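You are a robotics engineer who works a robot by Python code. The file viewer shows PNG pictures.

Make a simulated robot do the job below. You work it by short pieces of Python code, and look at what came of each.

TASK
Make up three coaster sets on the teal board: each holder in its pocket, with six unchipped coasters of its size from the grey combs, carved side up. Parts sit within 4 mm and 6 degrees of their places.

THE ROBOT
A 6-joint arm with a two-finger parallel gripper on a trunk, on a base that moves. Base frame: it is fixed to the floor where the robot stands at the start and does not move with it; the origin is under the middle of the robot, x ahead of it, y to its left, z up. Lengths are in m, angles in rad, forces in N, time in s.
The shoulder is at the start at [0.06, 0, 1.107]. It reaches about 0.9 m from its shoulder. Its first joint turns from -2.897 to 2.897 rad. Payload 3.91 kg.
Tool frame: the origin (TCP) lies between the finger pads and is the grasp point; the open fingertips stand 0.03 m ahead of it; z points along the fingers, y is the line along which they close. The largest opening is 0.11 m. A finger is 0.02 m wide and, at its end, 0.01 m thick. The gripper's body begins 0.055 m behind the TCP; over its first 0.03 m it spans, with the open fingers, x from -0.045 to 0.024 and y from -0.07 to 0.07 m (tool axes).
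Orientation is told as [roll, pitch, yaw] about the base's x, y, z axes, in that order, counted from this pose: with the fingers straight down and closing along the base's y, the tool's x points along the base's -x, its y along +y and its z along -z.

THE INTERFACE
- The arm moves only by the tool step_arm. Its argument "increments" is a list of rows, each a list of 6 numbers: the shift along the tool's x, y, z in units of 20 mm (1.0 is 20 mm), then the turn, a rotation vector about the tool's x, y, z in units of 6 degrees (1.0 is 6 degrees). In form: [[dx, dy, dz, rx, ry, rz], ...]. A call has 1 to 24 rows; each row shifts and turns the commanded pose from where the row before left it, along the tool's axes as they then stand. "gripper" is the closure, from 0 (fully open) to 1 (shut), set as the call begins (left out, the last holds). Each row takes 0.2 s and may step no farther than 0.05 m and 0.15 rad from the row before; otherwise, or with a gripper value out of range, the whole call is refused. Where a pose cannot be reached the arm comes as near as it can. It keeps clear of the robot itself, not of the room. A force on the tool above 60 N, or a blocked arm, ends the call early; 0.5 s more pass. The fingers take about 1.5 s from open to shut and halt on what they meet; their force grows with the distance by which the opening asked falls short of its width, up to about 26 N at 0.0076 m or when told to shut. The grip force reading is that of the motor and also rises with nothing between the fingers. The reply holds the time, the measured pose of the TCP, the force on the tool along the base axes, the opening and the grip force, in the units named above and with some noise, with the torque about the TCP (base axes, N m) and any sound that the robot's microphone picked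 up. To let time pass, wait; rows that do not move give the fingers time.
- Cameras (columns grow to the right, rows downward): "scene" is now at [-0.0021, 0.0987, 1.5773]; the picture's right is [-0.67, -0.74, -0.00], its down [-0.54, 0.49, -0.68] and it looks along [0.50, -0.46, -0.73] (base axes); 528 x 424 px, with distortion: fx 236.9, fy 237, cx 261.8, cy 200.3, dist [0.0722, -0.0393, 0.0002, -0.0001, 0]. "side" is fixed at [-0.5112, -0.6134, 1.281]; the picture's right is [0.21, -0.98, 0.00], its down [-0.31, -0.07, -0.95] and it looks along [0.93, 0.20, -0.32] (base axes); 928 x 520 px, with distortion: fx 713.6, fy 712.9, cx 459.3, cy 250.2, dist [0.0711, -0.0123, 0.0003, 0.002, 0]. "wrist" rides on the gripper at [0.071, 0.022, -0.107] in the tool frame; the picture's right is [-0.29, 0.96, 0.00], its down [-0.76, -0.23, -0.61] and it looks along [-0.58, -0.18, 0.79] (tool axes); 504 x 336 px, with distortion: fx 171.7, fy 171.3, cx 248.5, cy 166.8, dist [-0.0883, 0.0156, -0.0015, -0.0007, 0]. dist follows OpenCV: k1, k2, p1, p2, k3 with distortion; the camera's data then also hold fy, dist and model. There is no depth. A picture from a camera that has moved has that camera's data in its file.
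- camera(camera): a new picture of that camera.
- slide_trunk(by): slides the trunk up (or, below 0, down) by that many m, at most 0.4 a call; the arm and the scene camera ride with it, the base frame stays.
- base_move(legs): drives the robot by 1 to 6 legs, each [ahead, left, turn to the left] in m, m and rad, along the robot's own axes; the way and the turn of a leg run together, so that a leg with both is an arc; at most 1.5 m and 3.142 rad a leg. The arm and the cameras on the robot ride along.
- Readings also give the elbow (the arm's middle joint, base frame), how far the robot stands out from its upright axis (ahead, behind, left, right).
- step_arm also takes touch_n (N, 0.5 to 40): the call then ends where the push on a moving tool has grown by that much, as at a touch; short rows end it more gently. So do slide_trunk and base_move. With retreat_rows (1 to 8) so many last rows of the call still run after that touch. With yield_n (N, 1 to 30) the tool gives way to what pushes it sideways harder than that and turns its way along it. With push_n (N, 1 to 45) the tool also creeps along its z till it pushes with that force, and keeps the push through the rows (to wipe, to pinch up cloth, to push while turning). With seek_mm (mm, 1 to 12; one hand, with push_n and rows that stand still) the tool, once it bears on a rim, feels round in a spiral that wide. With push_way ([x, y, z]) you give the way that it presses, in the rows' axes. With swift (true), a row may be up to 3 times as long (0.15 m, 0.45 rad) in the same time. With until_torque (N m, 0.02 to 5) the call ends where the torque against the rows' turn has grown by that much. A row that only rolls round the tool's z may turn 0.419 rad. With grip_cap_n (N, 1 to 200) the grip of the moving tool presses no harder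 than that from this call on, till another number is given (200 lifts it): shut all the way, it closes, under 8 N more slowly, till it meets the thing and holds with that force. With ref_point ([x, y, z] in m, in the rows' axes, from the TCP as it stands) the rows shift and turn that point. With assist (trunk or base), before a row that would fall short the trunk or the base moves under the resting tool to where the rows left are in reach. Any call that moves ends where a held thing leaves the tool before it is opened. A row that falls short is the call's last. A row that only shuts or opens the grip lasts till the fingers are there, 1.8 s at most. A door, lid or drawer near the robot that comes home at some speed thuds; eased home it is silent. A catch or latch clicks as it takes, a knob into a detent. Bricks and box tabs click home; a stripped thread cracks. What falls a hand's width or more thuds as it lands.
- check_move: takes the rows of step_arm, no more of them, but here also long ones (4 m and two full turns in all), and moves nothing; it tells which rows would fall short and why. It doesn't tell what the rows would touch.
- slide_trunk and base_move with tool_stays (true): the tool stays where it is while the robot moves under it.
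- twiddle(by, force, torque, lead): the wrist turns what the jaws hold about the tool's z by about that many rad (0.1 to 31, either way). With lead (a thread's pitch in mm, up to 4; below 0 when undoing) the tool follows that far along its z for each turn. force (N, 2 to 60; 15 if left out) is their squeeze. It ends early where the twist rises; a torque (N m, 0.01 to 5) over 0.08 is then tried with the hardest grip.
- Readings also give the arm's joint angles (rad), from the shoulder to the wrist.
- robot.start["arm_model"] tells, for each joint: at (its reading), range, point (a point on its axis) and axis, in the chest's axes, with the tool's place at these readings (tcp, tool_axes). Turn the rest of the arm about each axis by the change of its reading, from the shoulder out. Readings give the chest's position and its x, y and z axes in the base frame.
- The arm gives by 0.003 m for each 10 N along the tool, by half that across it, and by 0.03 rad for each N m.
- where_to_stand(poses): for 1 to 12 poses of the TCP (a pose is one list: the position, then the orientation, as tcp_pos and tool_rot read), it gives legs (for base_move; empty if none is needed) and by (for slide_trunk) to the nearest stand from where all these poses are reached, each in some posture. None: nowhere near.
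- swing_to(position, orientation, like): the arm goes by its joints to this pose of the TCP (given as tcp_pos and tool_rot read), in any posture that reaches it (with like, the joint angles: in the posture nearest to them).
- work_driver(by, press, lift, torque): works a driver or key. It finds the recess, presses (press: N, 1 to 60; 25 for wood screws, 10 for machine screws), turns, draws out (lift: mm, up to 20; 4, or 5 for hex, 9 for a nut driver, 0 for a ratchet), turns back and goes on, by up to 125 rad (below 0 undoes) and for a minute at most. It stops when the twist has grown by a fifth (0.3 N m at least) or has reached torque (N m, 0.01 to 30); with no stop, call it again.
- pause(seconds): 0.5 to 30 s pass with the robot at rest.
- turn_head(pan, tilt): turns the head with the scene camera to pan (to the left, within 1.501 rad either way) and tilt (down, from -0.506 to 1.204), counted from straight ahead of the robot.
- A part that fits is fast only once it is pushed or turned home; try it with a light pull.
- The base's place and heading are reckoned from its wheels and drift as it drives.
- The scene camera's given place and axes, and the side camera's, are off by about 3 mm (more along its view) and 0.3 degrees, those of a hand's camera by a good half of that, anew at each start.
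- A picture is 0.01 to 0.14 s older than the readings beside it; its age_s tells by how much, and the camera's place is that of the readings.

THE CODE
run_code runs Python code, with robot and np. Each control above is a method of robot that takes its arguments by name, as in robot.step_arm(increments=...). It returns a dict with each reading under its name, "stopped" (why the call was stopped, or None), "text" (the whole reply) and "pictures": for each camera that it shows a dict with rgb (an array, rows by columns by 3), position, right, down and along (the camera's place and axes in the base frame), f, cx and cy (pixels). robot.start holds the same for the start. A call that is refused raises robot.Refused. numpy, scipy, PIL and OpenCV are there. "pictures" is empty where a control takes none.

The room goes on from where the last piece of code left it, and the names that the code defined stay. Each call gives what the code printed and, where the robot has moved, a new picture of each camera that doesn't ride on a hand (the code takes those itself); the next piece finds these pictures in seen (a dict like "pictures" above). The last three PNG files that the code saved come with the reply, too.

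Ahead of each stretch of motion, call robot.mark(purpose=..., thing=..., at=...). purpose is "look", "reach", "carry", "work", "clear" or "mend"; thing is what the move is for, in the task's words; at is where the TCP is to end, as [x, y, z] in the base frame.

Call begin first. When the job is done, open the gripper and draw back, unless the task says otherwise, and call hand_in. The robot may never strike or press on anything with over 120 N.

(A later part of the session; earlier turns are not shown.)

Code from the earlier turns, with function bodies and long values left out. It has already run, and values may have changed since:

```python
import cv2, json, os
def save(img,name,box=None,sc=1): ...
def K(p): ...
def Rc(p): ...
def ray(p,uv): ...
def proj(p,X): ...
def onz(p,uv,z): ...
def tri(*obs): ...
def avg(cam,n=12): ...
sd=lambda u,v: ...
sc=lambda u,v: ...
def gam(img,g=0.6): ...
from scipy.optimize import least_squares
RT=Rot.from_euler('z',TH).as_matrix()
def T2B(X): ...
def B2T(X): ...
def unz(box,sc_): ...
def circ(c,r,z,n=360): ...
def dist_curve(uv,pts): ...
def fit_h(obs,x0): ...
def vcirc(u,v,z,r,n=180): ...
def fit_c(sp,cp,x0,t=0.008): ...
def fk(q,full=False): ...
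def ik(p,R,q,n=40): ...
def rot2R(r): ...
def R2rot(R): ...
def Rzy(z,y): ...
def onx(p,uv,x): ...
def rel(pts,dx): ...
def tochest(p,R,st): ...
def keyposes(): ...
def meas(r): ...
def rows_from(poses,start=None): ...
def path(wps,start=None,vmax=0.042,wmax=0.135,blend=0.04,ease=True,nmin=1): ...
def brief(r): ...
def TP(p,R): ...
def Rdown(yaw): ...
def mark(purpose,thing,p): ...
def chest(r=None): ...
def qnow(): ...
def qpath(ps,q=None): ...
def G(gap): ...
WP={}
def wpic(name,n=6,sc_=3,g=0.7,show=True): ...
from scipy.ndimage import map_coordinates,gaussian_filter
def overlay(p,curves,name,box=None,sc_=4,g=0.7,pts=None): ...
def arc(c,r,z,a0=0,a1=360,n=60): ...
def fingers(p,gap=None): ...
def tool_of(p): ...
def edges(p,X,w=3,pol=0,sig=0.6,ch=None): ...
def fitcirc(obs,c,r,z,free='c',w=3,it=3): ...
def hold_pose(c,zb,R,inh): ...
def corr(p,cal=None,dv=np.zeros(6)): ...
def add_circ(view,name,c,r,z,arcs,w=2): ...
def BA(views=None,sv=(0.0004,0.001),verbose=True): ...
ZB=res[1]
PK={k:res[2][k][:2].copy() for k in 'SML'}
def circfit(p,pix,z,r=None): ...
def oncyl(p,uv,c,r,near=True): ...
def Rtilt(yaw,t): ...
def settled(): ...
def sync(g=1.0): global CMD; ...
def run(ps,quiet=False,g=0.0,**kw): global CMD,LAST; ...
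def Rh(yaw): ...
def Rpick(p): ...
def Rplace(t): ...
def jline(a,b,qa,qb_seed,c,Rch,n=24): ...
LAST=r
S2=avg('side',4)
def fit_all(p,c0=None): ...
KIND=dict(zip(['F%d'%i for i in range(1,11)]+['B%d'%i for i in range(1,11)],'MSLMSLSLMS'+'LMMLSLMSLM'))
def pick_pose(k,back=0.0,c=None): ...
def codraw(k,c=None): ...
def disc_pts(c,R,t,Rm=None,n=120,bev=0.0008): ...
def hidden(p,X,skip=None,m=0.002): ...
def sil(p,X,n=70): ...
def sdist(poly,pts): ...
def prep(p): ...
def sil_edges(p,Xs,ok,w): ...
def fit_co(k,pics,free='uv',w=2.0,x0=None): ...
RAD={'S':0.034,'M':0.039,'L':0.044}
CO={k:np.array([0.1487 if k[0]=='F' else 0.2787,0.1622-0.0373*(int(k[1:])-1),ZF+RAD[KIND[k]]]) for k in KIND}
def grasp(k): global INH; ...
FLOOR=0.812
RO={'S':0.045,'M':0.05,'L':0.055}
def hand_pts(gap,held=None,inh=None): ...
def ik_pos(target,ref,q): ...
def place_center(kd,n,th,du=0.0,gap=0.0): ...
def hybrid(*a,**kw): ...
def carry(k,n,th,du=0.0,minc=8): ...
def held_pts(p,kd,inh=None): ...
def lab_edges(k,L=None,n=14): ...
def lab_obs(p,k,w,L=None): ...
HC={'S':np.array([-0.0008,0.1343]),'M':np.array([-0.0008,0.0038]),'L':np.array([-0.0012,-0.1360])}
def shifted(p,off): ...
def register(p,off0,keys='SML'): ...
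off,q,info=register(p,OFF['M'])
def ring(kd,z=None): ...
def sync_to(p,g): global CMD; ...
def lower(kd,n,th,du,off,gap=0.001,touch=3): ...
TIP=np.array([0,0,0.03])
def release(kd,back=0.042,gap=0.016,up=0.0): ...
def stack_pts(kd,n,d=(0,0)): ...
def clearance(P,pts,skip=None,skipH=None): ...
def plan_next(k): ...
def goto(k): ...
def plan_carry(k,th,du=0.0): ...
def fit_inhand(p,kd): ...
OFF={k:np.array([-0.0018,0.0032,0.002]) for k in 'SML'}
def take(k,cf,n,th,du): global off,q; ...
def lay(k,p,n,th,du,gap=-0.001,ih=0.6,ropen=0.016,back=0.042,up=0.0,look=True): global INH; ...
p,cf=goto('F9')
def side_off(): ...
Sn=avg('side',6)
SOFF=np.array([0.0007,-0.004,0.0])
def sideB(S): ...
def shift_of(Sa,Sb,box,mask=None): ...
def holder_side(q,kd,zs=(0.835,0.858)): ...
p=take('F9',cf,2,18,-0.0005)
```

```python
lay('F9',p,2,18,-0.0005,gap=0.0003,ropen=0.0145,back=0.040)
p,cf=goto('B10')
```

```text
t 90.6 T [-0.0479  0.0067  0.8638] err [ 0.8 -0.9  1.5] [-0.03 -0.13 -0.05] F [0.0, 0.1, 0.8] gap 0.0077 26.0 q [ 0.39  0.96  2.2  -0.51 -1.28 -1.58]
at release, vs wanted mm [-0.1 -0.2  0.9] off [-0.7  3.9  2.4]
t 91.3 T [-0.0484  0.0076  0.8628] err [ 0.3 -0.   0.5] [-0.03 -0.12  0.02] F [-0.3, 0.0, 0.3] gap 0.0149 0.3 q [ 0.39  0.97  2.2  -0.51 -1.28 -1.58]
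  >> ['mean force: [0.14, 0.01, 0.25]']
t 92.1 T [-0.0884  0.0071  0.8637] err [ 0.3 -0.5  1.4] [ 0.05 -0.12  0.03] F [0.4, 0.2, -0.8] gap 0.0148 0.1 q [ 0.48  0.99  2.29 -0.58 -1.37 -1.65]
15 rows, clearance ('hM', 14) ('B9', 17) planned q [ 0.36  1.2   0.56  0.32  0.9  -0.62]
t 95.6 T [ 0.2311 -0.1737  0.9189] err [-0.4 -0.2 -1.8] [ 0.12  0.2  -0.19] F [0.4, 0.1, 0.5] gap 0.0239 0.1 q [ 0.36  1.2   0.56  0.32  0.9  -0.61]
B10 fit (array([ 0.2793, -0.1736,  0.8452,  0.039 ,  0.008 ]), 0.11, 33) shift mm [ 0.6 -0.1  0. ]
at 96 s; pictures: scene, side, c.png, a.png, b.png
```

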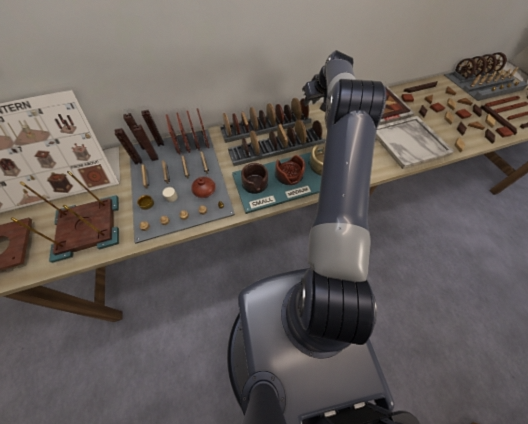

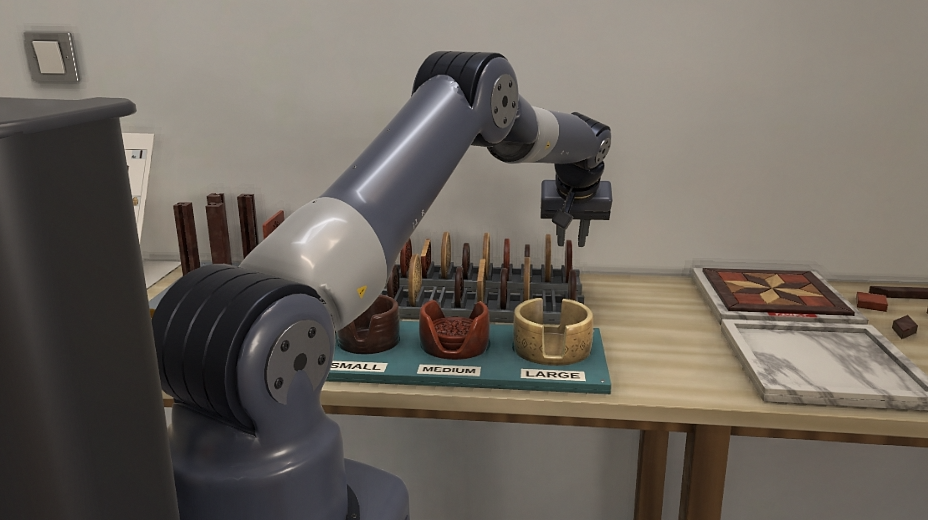

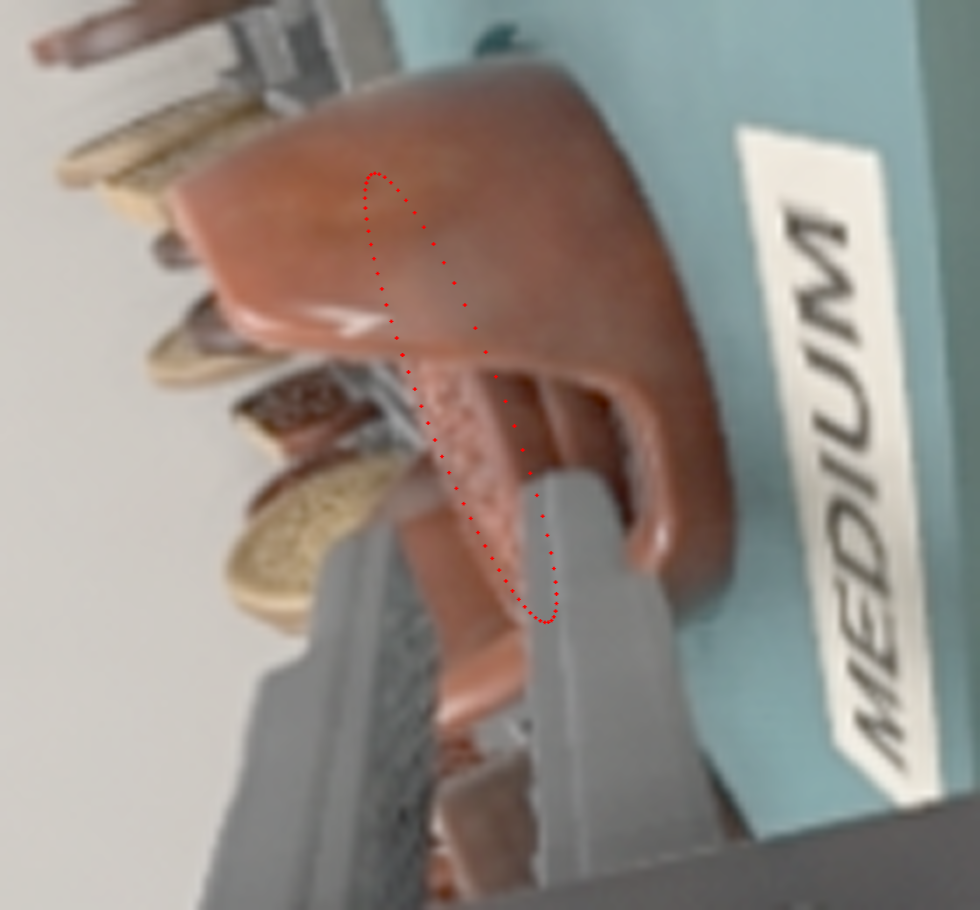

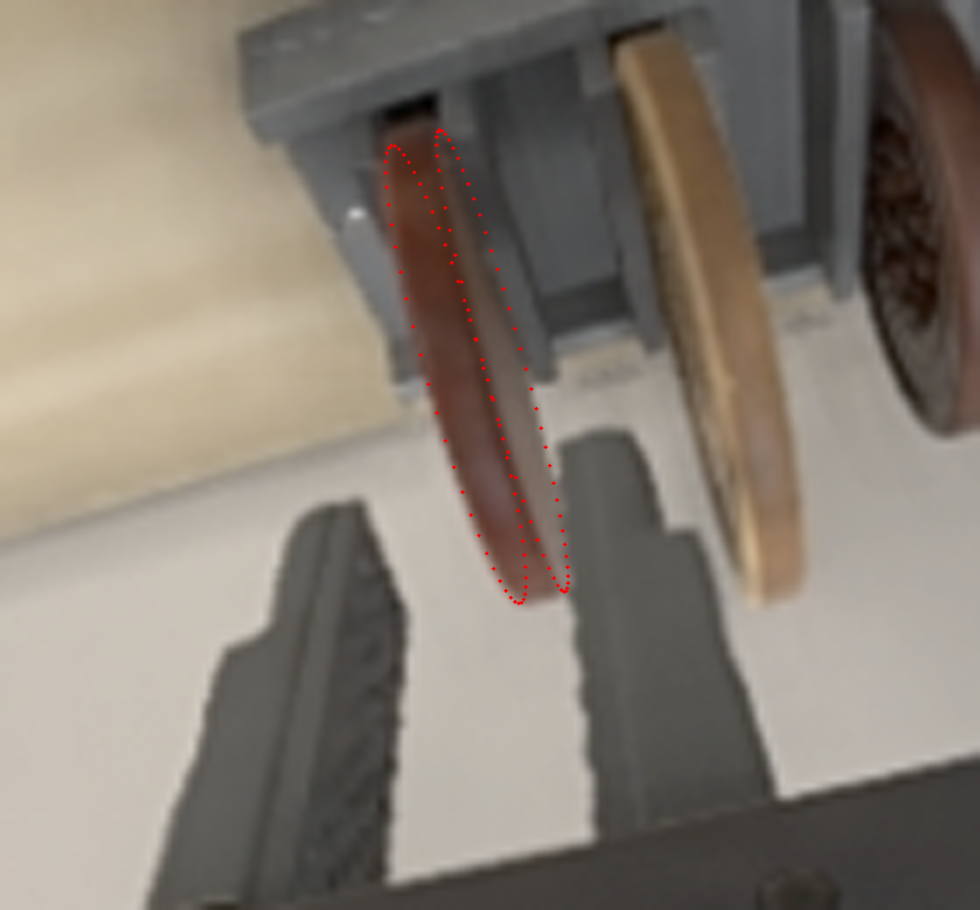

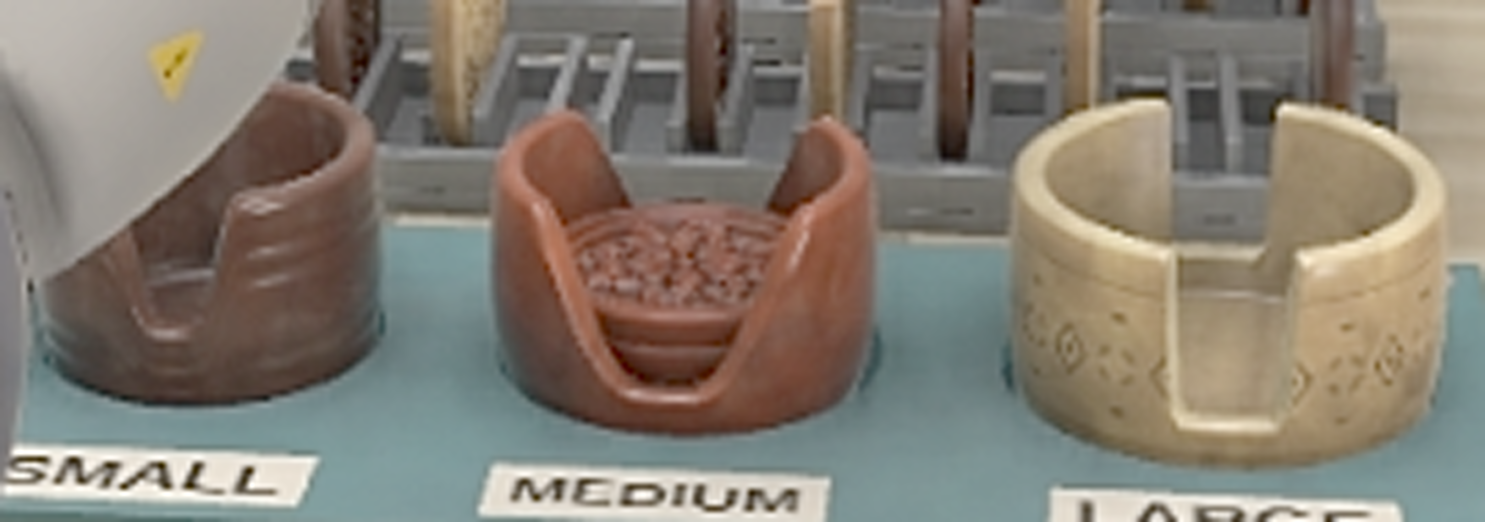

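```python
Sn=avg('side',6)
for nm,bx in [('M left',(417,325,432,356)),('M right',(480,325,494,356)),('M front',(436,353,476,362)),('L',(510,335,596,368))]: print(nm,shift_of(S2,Sn,bx))
for nm in ['F9c','F9d','F9e']:
    o_,q,_=register(corr(WP[nm]),OFF['M'],'M');print(nm,np.round(o_*1000,1),holder_side(q,'M'),'tip',B2T(q['tool'][0]+q['tool'][1]@TIP))
overlay(sideB(Sn),[T2B(arc(HC['M'],0.039,0.836,n=70)),T2B(arc(HC['M'],0.039,0.828,180-60,180+60,n=30)),ring('M'),T2B(arc(PK['M'],0.052,ZB))],'a.png',(415,295,495,365),16,g=0.55)
```

```text
M left [-1.    0.16]
M right [-0.73  0.04]
M front [-0.18  0.21]
L [-0.09  0.1 ]
F9c [-0.   3.   2.2] (np.float64(50.2), array([ 0.41, -0.91])) tip [-0.0206  0.005   0.8974]
F9d [-0.7  3.9  2.4] (np.float64(49.7), array([ 0.42, -0.91])) tip [-0.0196  0.0041  0.8514]
F9e [-1.7  2.5  3.4] (np.float64(49.3), array([ 0.35, -0.94])) tip [-0.0574  0.0041  0.8499]
at 96 s; pictures: a.png
```

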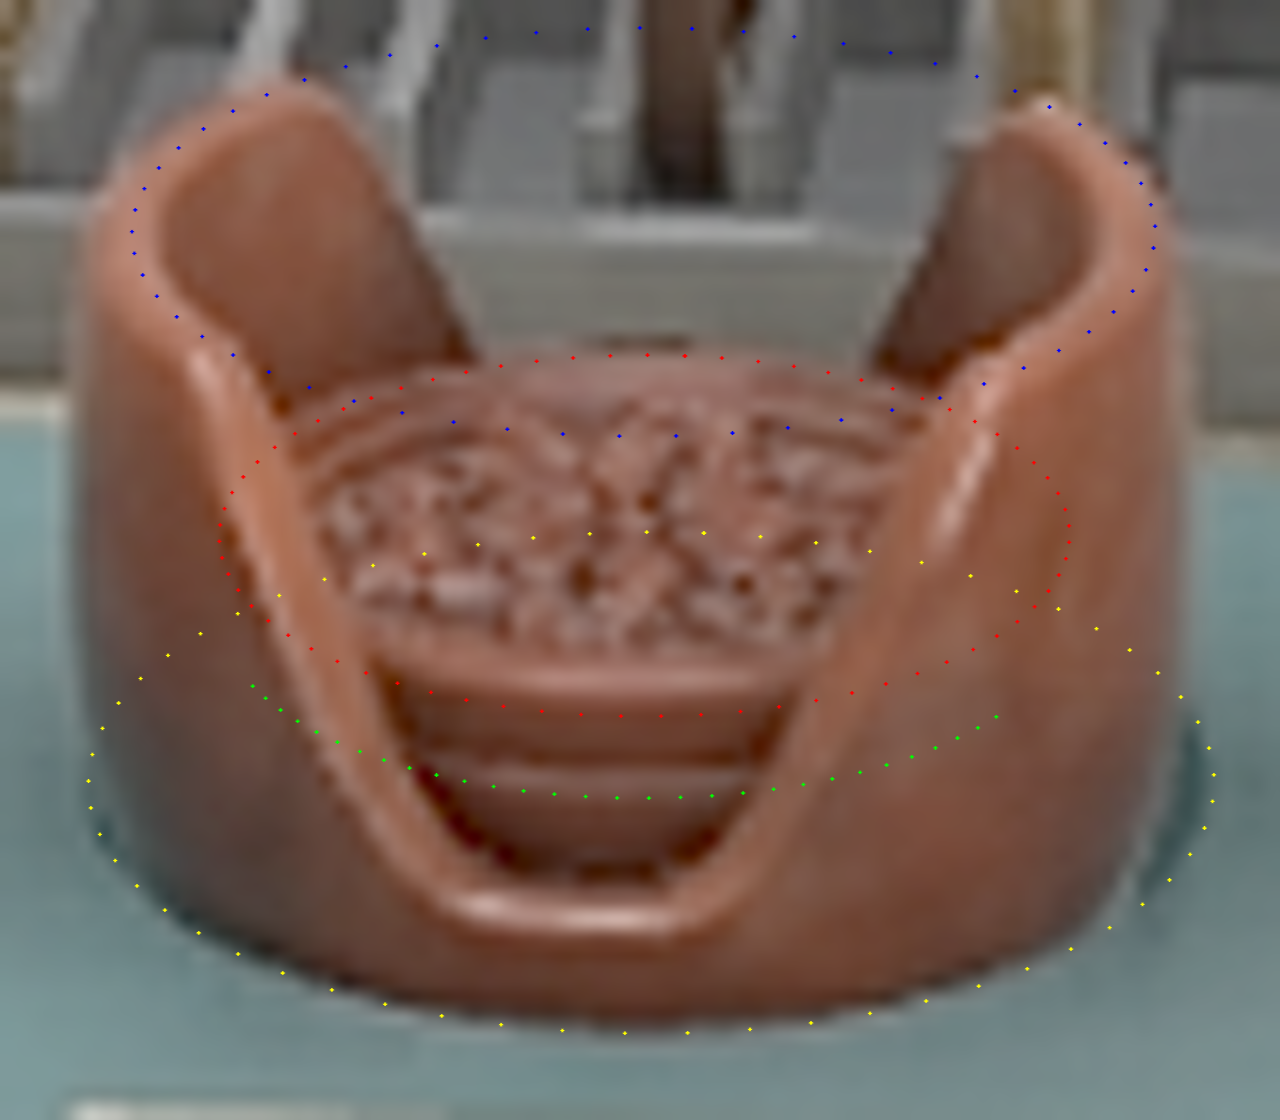

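```python
p=take('B10',cf,3,18,-0.0025)
```

```text
t 97.2 T [ 0.2541 -0.1748  0.8876] err [ 1.8 -1.2 -0.8] [ 0.12  0.14 -0.17] F [-0.3, 0.1, 1.3] gap 0.0239 0.1 q [ 0.34  1.32  0.41  0.3   0.92 -0.58]
t 98.0 T [ 0.2541 -0.1744  0.8875] err [ 1.8 -0.8 -0.9] [ 0.19  0.23 -0.16] F [-0.4, 0.6, -0.4] gap 0.0081 26.4 q [ 0.34  1.32  0.41  0.3   0.92 -0.58]
  >> ['mean force: [0.05, 0.08, -0.11]']
in hand [ 0.0014 -0.0003  0.0515]
16 rows, clearance ('B9', 19) ('hM', 10) planned q [ 0.39  0.78  2.25 -0.53 -1.16 -1.51]
t 102.2 T [-0.0473  0.0101  0.9079] err [ 3.   0.9 -1. ] [ 0.06 -0.02 -0.13] F [0.2, -0.2, 0.4] gap 0.0081 25.7 q [ 0.38  0.78  2.24 -0.52 -1.16 -1.51]
off [-0.99    4.4193  2.1018] ([('M', 0, 12), ('M', 1, 12), ('M', 2, 6)], 0.12)
in-hand change mm [ 1.4  0.5 -4.3] 49
coaster vs wanted mm [ 2.1  0.6 37.7]
at 102 s; pictures: scene, side, a.png
```

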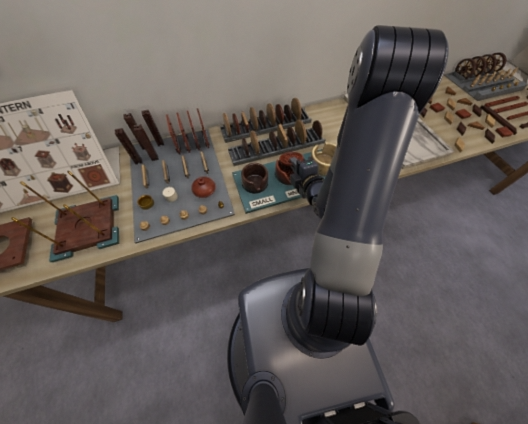

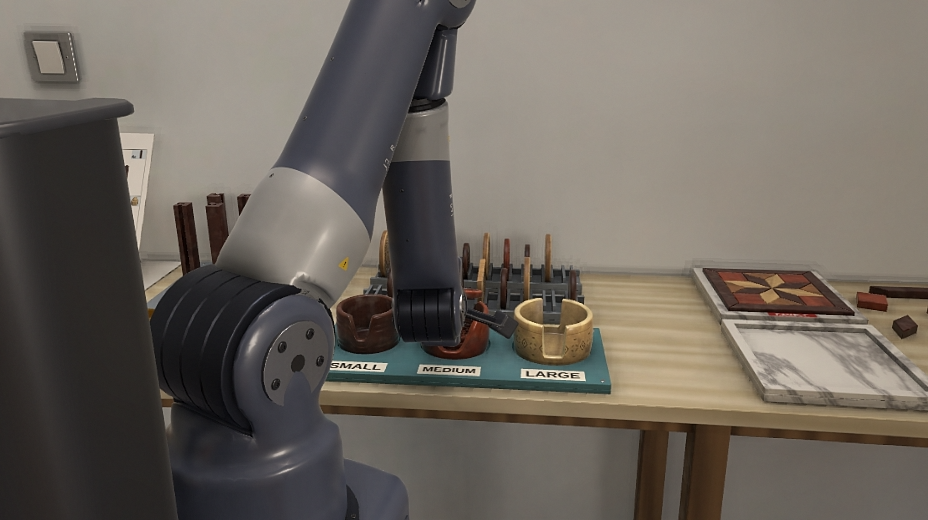

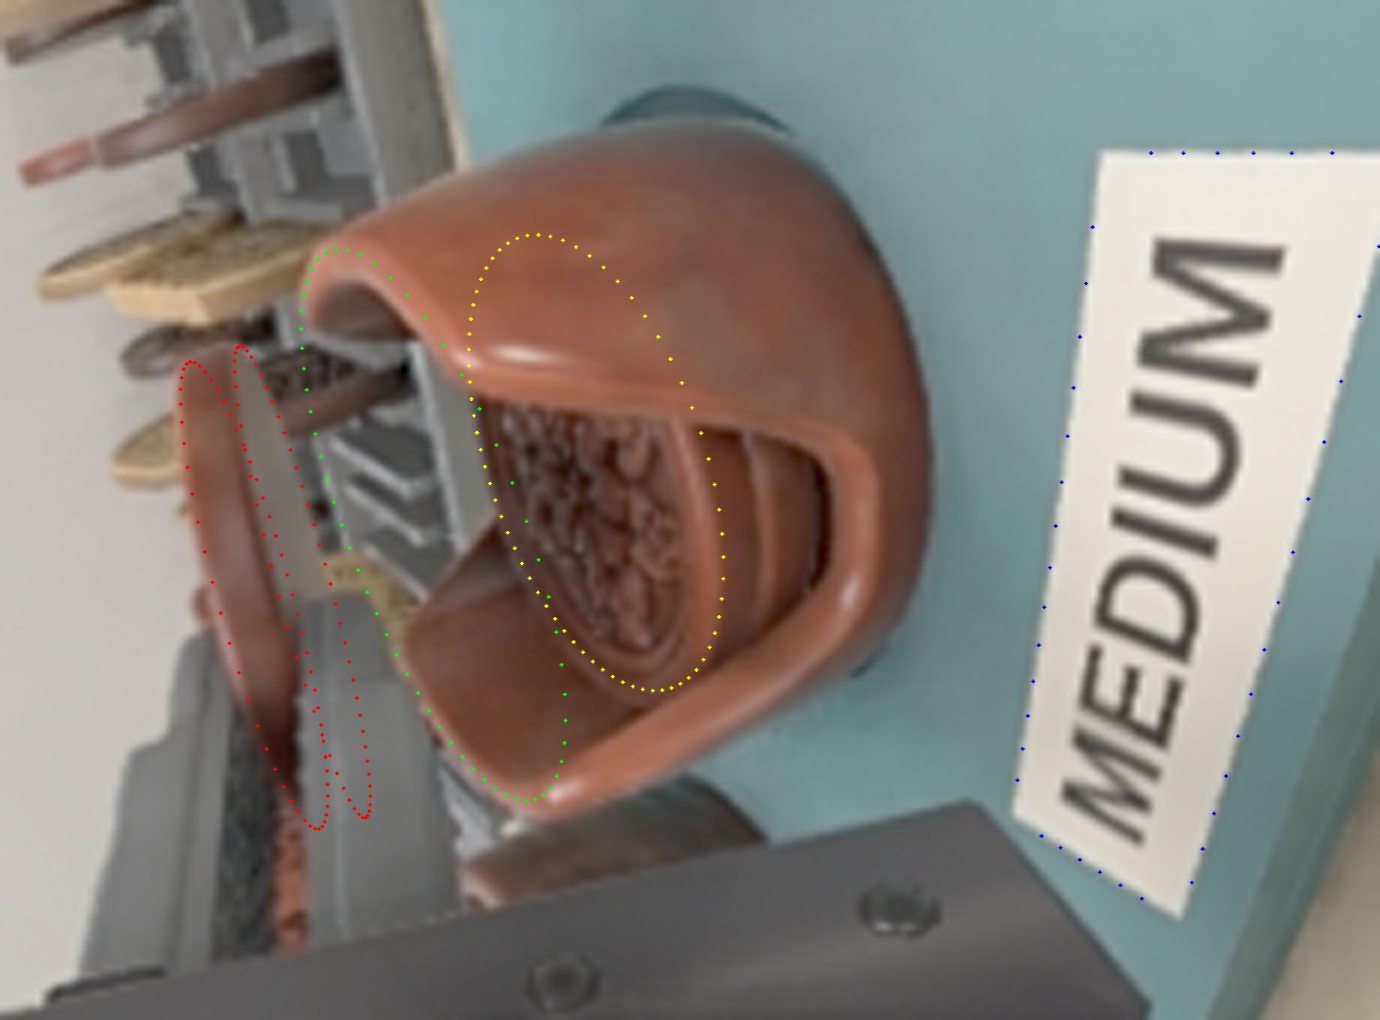

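```python
def top_fit(q,kd,n,arcs,c0=None,w=2.5):
    """centre of the top coaster of n; its rounded edge counted as r-0.5mm at 0.6mm under the top"""
    x=np.array(HC[kd] if c0 is None else c0,float);z=FLOOR+0.008*n-0.0006;r=RAD[kd]-0.0005
    for it in range(3):
        E=[]
        for a0,a1 in arcs:
            X=T2B(arc(x,r,z,a0,a1,int(abs(a1-a0)/3)));e,g=edges(q,X,w if it==0 else 1.2);E.append(e)
        e=np.concatenate(E)
        s=least_squares(lambda y:sdist(np.r_[proj(q,T2B(arc(y,r,z,0,360,181)))],e),x,loss='soft_l1',f_scale=0.3,x_scale=0.001);x=s.x
    return x,e,round(float(np.median(np.abs(s.fun))),2)
for nm,n_,arcs in [('F1c',1,[(20,80),(155,190)]),('F9c',2,[(15,85),(150,195)]),('B10c',3,[(15,85),(150,200)])]:
    q_=register(corr(WP[nm]),OFF['M'],'M')[1];x,e,res_=top_fit(q_,'M',n_,arcs);print(nm,np.round((x-PK['M'])*1000,1),res_)
overlay(q_,[T2B(arc(x,0.0385,FLOOR+0.0234,n=70))],'a.png',(265,85,350,165),14,g=0.5,pts=e)
```

```text
F1c [-2.7  1.1] 0.26
F9c [-0.9  4.7] 0.11
B10c [0.9 4.2] 0.33
at 102 s; pictures: a.png
```

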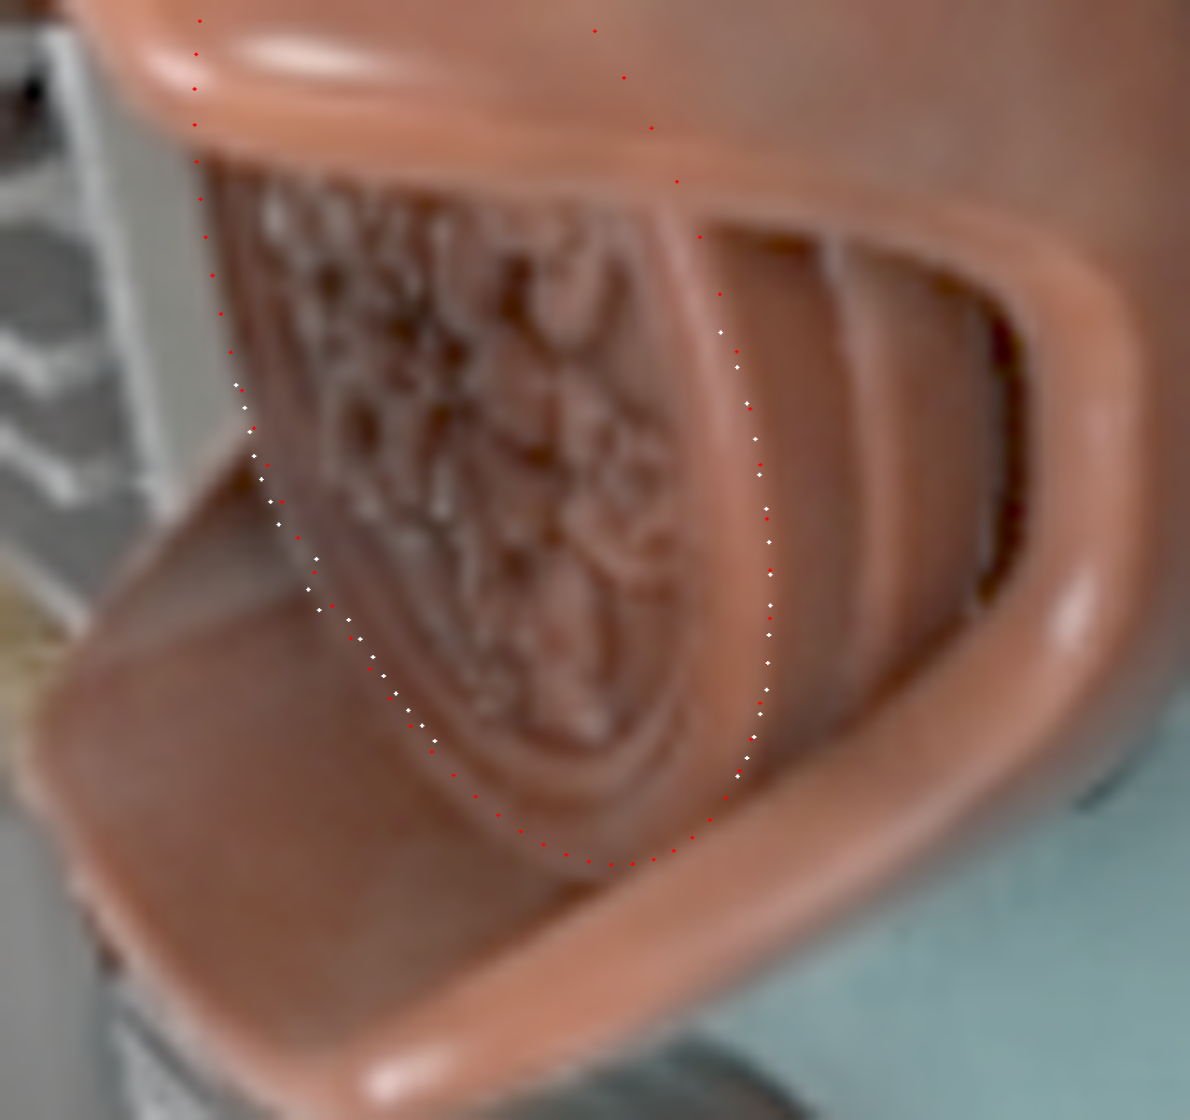

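```python
RAD={'S':0.035,'M':0.040,'L':0.045};ZF=0.8047
for k in CO: CO[k][2]=ZF+RAD[KIND[k]]
disc_pts.__defaults__=(None,120,0.0014)
INH=INH+[0.0003,0,0.0004]
HC['M']=np.array([-0.0014,0.0040])
print(INH,fit_inhand(p,'M'))
lay('B10',p,3,18,-0.0025,gap=0.0003,ropen=0.0145,back=0.040,ih=0.4)
p,cf=goto('B7')
```

```text
[0.0017 0.     0.0519] (array([0.0024, 0.0003, 0.0497]), 46)
t 104.2 T [-0.0495  0.0081  0.871 ] err [ 1.  -1.7  0.5] [-0.04 -0.16 -0.02] F [0.7, 0.5, -0.4] gap 0.0081 26.3 q [ 0.39  0.93  2.22 -0.51 -1.26 -1.57]
at release, vs wanted mm [ 0.2 -0.1  1.7] off [-0.2  3.9  2.9]
t 104.8 T [-0.0495  0.0096  0.8718] err [ 1.  -0.2  1.3] [ 0.07 -0.21  0.1 ] F [0.1, 0.6, 0.0] gap 0.0152 0.2 q [ 0.39  0.93  2.21 -0.51 -1.26 -1.57]
  >> ['mean force: [-0.04, -0.3, 0.29]']
t 105.8 T [-0.0899  0.01    0.871 ] err [0.5 0.2 0.6] [-0.01 -0.16 -0.01] F [0.5, 0.6, 1.0] gap 0.0151 0.0 q [ 0.48  0.95  2.31 -0.58 -1.36 -1.64]
15 rows, clearance ('hM', 17) ('B6', 17) planned q [ 0.2   1.05  0.86  0.26  0.71 -0.47]
t 109.9 T [ 0.2306 -0.0625  0.9229] err [-0.4 -0.9  1.8] [ 0.23 -0.3  -0.08] F [0.0, 1.0, -0.2] gap 0.024 0.0 q [ 0.2   1.05  0.86  0.26  0.71 -0.47]
B7 fit (array([ 0.2792, -0.0615,  0.8447,  0.04  ,  0.008 ]), 0.15, 30) shift mm [0.5 0.1 0. ]
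at 110 s; pictures: scene, side, c.png, a.png, b.png
```

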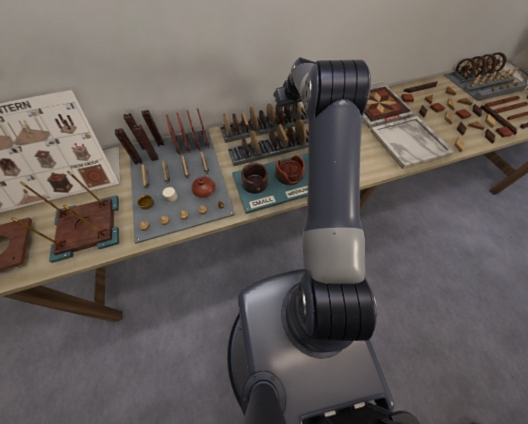

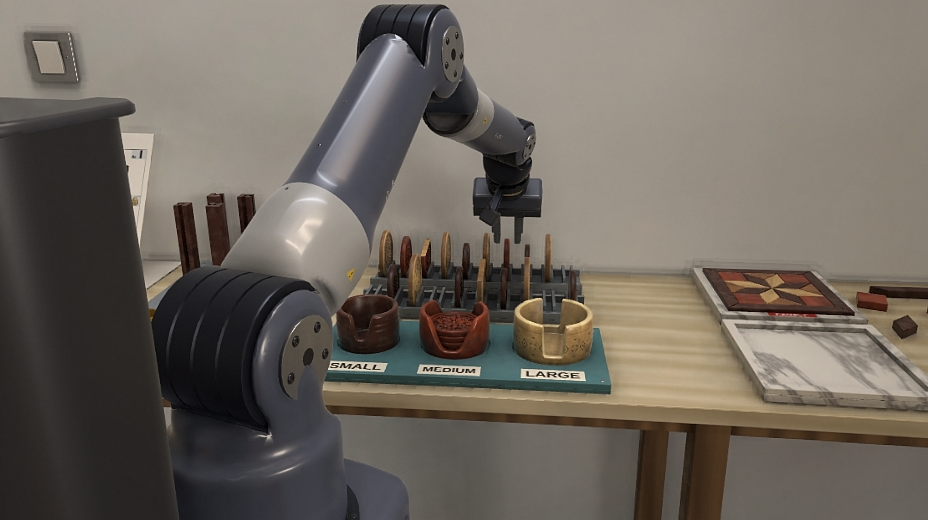

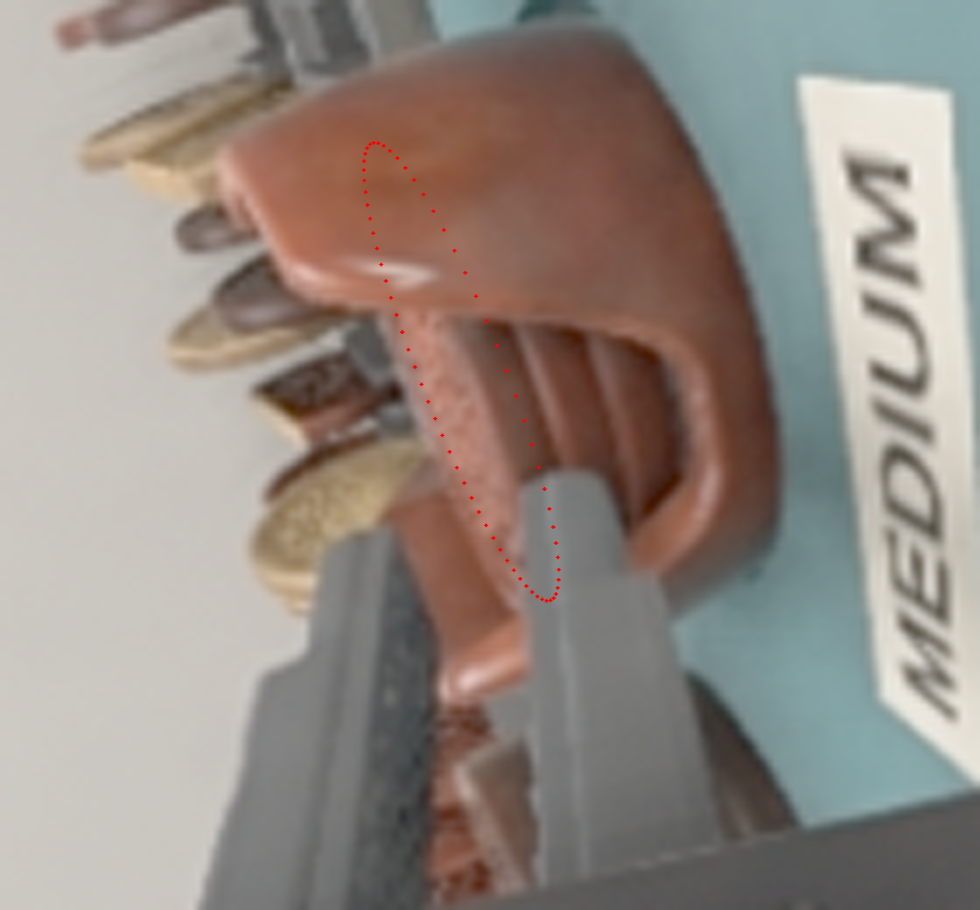

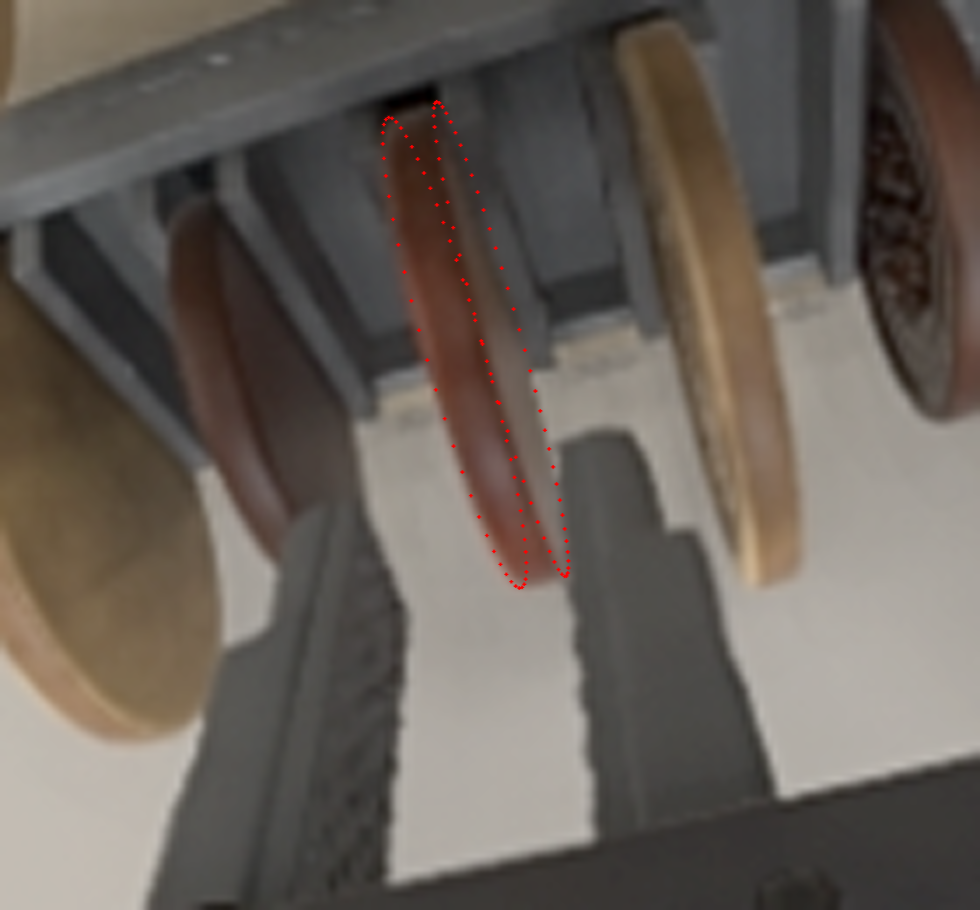

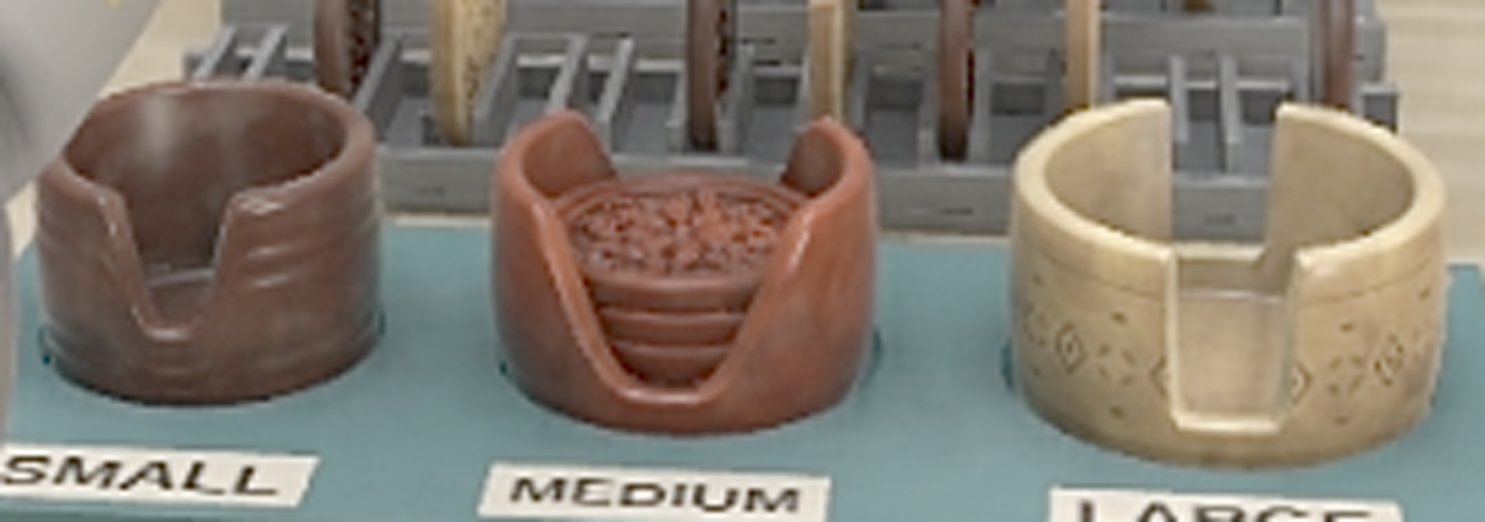

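```python
THK=0.009;FLOOR=0.8110
def place_center(kd,n,th,du=0.0,gap=0.0):
    t=np.radians(th);R_=RAD[kd];zs=FLOOR+THK*n
    return np.array([HC[kd][0]+du+R_*(1-np.cos(t))+THK/2*np.sin(t),HC[kd][1],zs+gap+R_*np.sin(t)+THK/2*np.cos(t)])
def held_pts(p,kd,inh=None):
    inh=INH if inh is None else inh
    pt,R=p['tool'];return disc_pts(pt+R@inh,RAD[kd],THK,R,60,0)[:120]
def fit_inhand(p,kd):
    pt,R=p['tool'];x=INH.copy()
    for it in range(2):
        Xs,_=sil(p,disc_pts(pt+R@x,RAD[kd],THK,R),90);ok=~hidden(p,Xs,m=0.001);e=sil_edges(p,Xs,ok,1.6)
        def f(y): return np.r_[sdist(sil(p,disc_pts(pt+R@y,RAD[kd],THK,R))[1],e),(y-INH)/[0.004,0.002,0.001]*0.5]
        s=least_squares(f,x,loss='soft_l1',f_scale=0.3,x_scale=0.001);x=s.x
    return x,len(e)
def ztop(n): return FLOOR+THK*n
def top_fit(q,kd,n,arcs,c0=None,w=2.5):
    x=np.array(HC[kd] if c0 is None else c0,float);z=ztop(n)-0.0006;r=RAD[kd]-0.0005
    for it in range(3):
        e=np.concatenate([edges(q,T2B(arc(x,r,z,a0,a1,int(abs(a1-a0)/3))),w if it==0 else 1.2)[0] for a0,a1 in arcs])
        s=least_squares(lambda y:sdist(proj(q,T2B(arc(y,r,z,0,360,181))),e),x,loss='soft_l1',f_scale=0.3,x_scale=0.001);x=s.x
    return x,e,round(float(np.median(np.abs(s.fun))),2)
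for nm,n_,arcs in [('F1c',1,[(20,80),(155,190)]),('F9c',2,[(15,85),(150,195)]),('B10c',3,[(15,85),(150,200)])]:
    q_=register(corr(WP[nm]),OFF['M'],'M')[1];x,e,res_=top_fit(q_,'M',n_,arcs);print(nm,np.round((x-PK['M'])*1000,1),res_)
Sn=sideB(avg('side',6))
x,e,res_=top_fit(Sn,'M',4,[(-45,45),(150,210)],w=1.5);print('side top',np.round((x-PK['M'])*1000,1),res_)
overlay(Sn,[T2B(arc(PK['M'],0.0395,ztop(4)-.0006,n=70))]+[T2B(arc(PK['M'],0.0395,ztop(n)-.0006,140,220,n=20)) for n in (1,2,3)],'a.png',(415,295,495,365),16,g=0.55)
print(fit_co('B7',[p],'uv'))
```

```text
F1c [-1.6  1. ] 0.29
F9c [-1.5  1.9] 0.11
B10c [-0.9  2.7] 0.11
side top [1.3 2.4] 0.3
(array([ 0.2791, -0.0611,  0.8447,  0.04  ,  0.009 ]), 0.2, 30)
at 110 s; pictures: a.png
```

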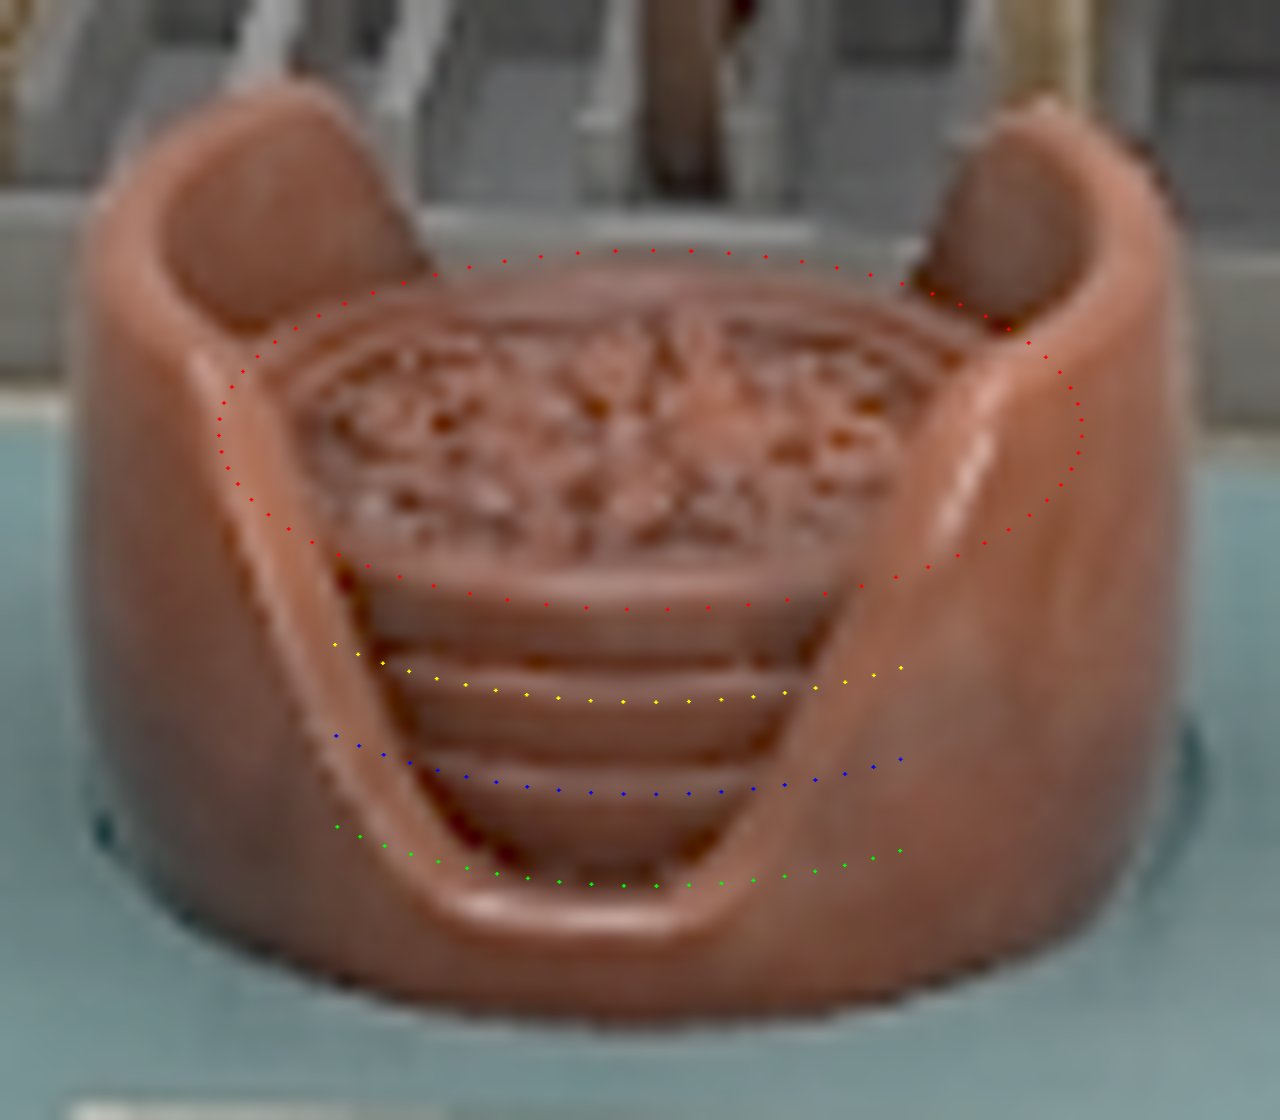

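```python
def take(k,cf,n,th,du):
    global q,off
    kd=KIND[k];sync_to(corr(WP[k+'a']),0.4)
    CO[k]=np.array(cf);grasp(k)
    assert 0.006<LAST['finger_gap']<0.0100,LAST['finger_gap']
    p=carry(k,n,th,du,minc=7)
    off,q,info=register(p,OFF[kd],kd);print('off',off*1000,info)
    x,ne=fit_inhand(p,kd);print('in-hand change mm',np.round((x-INH)*1000,1),ne)
    print('coaster vs wanted mm',np.round((B2T(q['tool'][0]+q['tool'][1]@INH)-place_center(kd,n,th,du))*1000,1))
    cur=[held_pts(q,kd),ring(kd),T2B(np.concatenate(lab_edges(kd)))]
    if n: cur.append(T2B(arc(HC[kd],RAD[kd]-.0005,ztop(n)-.0006,n=70)))
    overlay(q,cur,'a.png',(200,30,430,200),6,g=0.6)
    return p
def lay(k,p,n,th,du,gap=0.0,ih=0.6,ropen=0.015,back=0.041,up=0.0):
    global INH
    kd=KIND[k];x,ne=fit_inhand(p,kd);d=np.clip(x-INH,-0.002,0.002);INH=INH+ih*d*[1,0,0.5]
    off,q,info=register(p,OFF[kd],kd);OFF[kd]=0.5*OFF[kd]+0.5*off
    sync_to(p,0.5)
    r=lower(kd,n,th,du,OFF[kd],gap=gap)
    p=corr(wpic(k+'d',n=3,show=False));o2,q,info=register(p,OFF[kd],kd)
    e=(B2T(q['tool'][0]+q['tool'][1]@INH)-place_center(kd,n,th,du))*1000;print('at release, vs wanted mm',np.round(e,1),'off',np.round(o2*1000,1))
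    if r['stopped'] and e[2]>3.5:
        overlay(q,[held_pts(q,kd),ring(kd)],'c.png',(150,20,400,220),5);raise RuntimeError('touched early')
    release(kd,back,ropen,up)
    p=corr(wpic(k+'e',n=3,show=False));o2,q,info=register(p,OFF[kd],kd)
    overlay(q,[T2B(arc(HC[kd],RAD[kd]-.0005,ztop(n+1)-.0006,n=70))],'c.png',(180,60,320,190),7,g=0.55)
HC['M']=np.array([-0.0012,0.0036])
cf=fit_co('B7',[p],'uv')[0][:3]
p=take('B7',cf,4,18,-0.0025)
```

```text
t 111.2 T [ 0.2521 -0.0613  0.889 ] err [ 0.5 -0.2  0.2] [ 0.14 -0.11 -0.01] F [0.0, 0.3, 0.6] gap 0.024 0.1 q [ 0.18  1.16  0.75  0.25  0.71 -0.45]
t 111.9 T [ 0.2522 -0.061   0.8889] err [0.6 0.  0.1] [ 0.1  -0.06 -0.04] F [-0.4, 0.3, 0.2] gap 0.0079 25.8 q [ 0.18  1.15  0.75  0.25  0.71 -0.45]
  >> ['mean force: [0.27, -0.1, -0.09]']
in hand [ 0.0001 -0.0011  0.0526]
16 rows, clearance ('B6', 19) ('hM', 11) planned q [ 0.4   0.77  2.25 -0.54 -1.16 -1.51]
t 116.3 T [-0.0514  0.0076  0.9094] err [-0.3  0.  -0.6] [ 0.09 -0.06 -0.04] F [-0.1, -0.2, -1.2] gap 0.0079 26.1 q [ 0.39  0.78  2.25 -0.54 -1.16 -1.51]
off [-1.0348  3.4016  1.5216] ([('M', 0, 12), ('M', 1, 12), ('M', 2, 6)], 0.11)
in-hand change mm [ 0.2  0.2 -0.4] 46
coaster vs wanted mm [-0.1  1.5 27.6]
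at 116 s; pictures: scene, side, a.png
```

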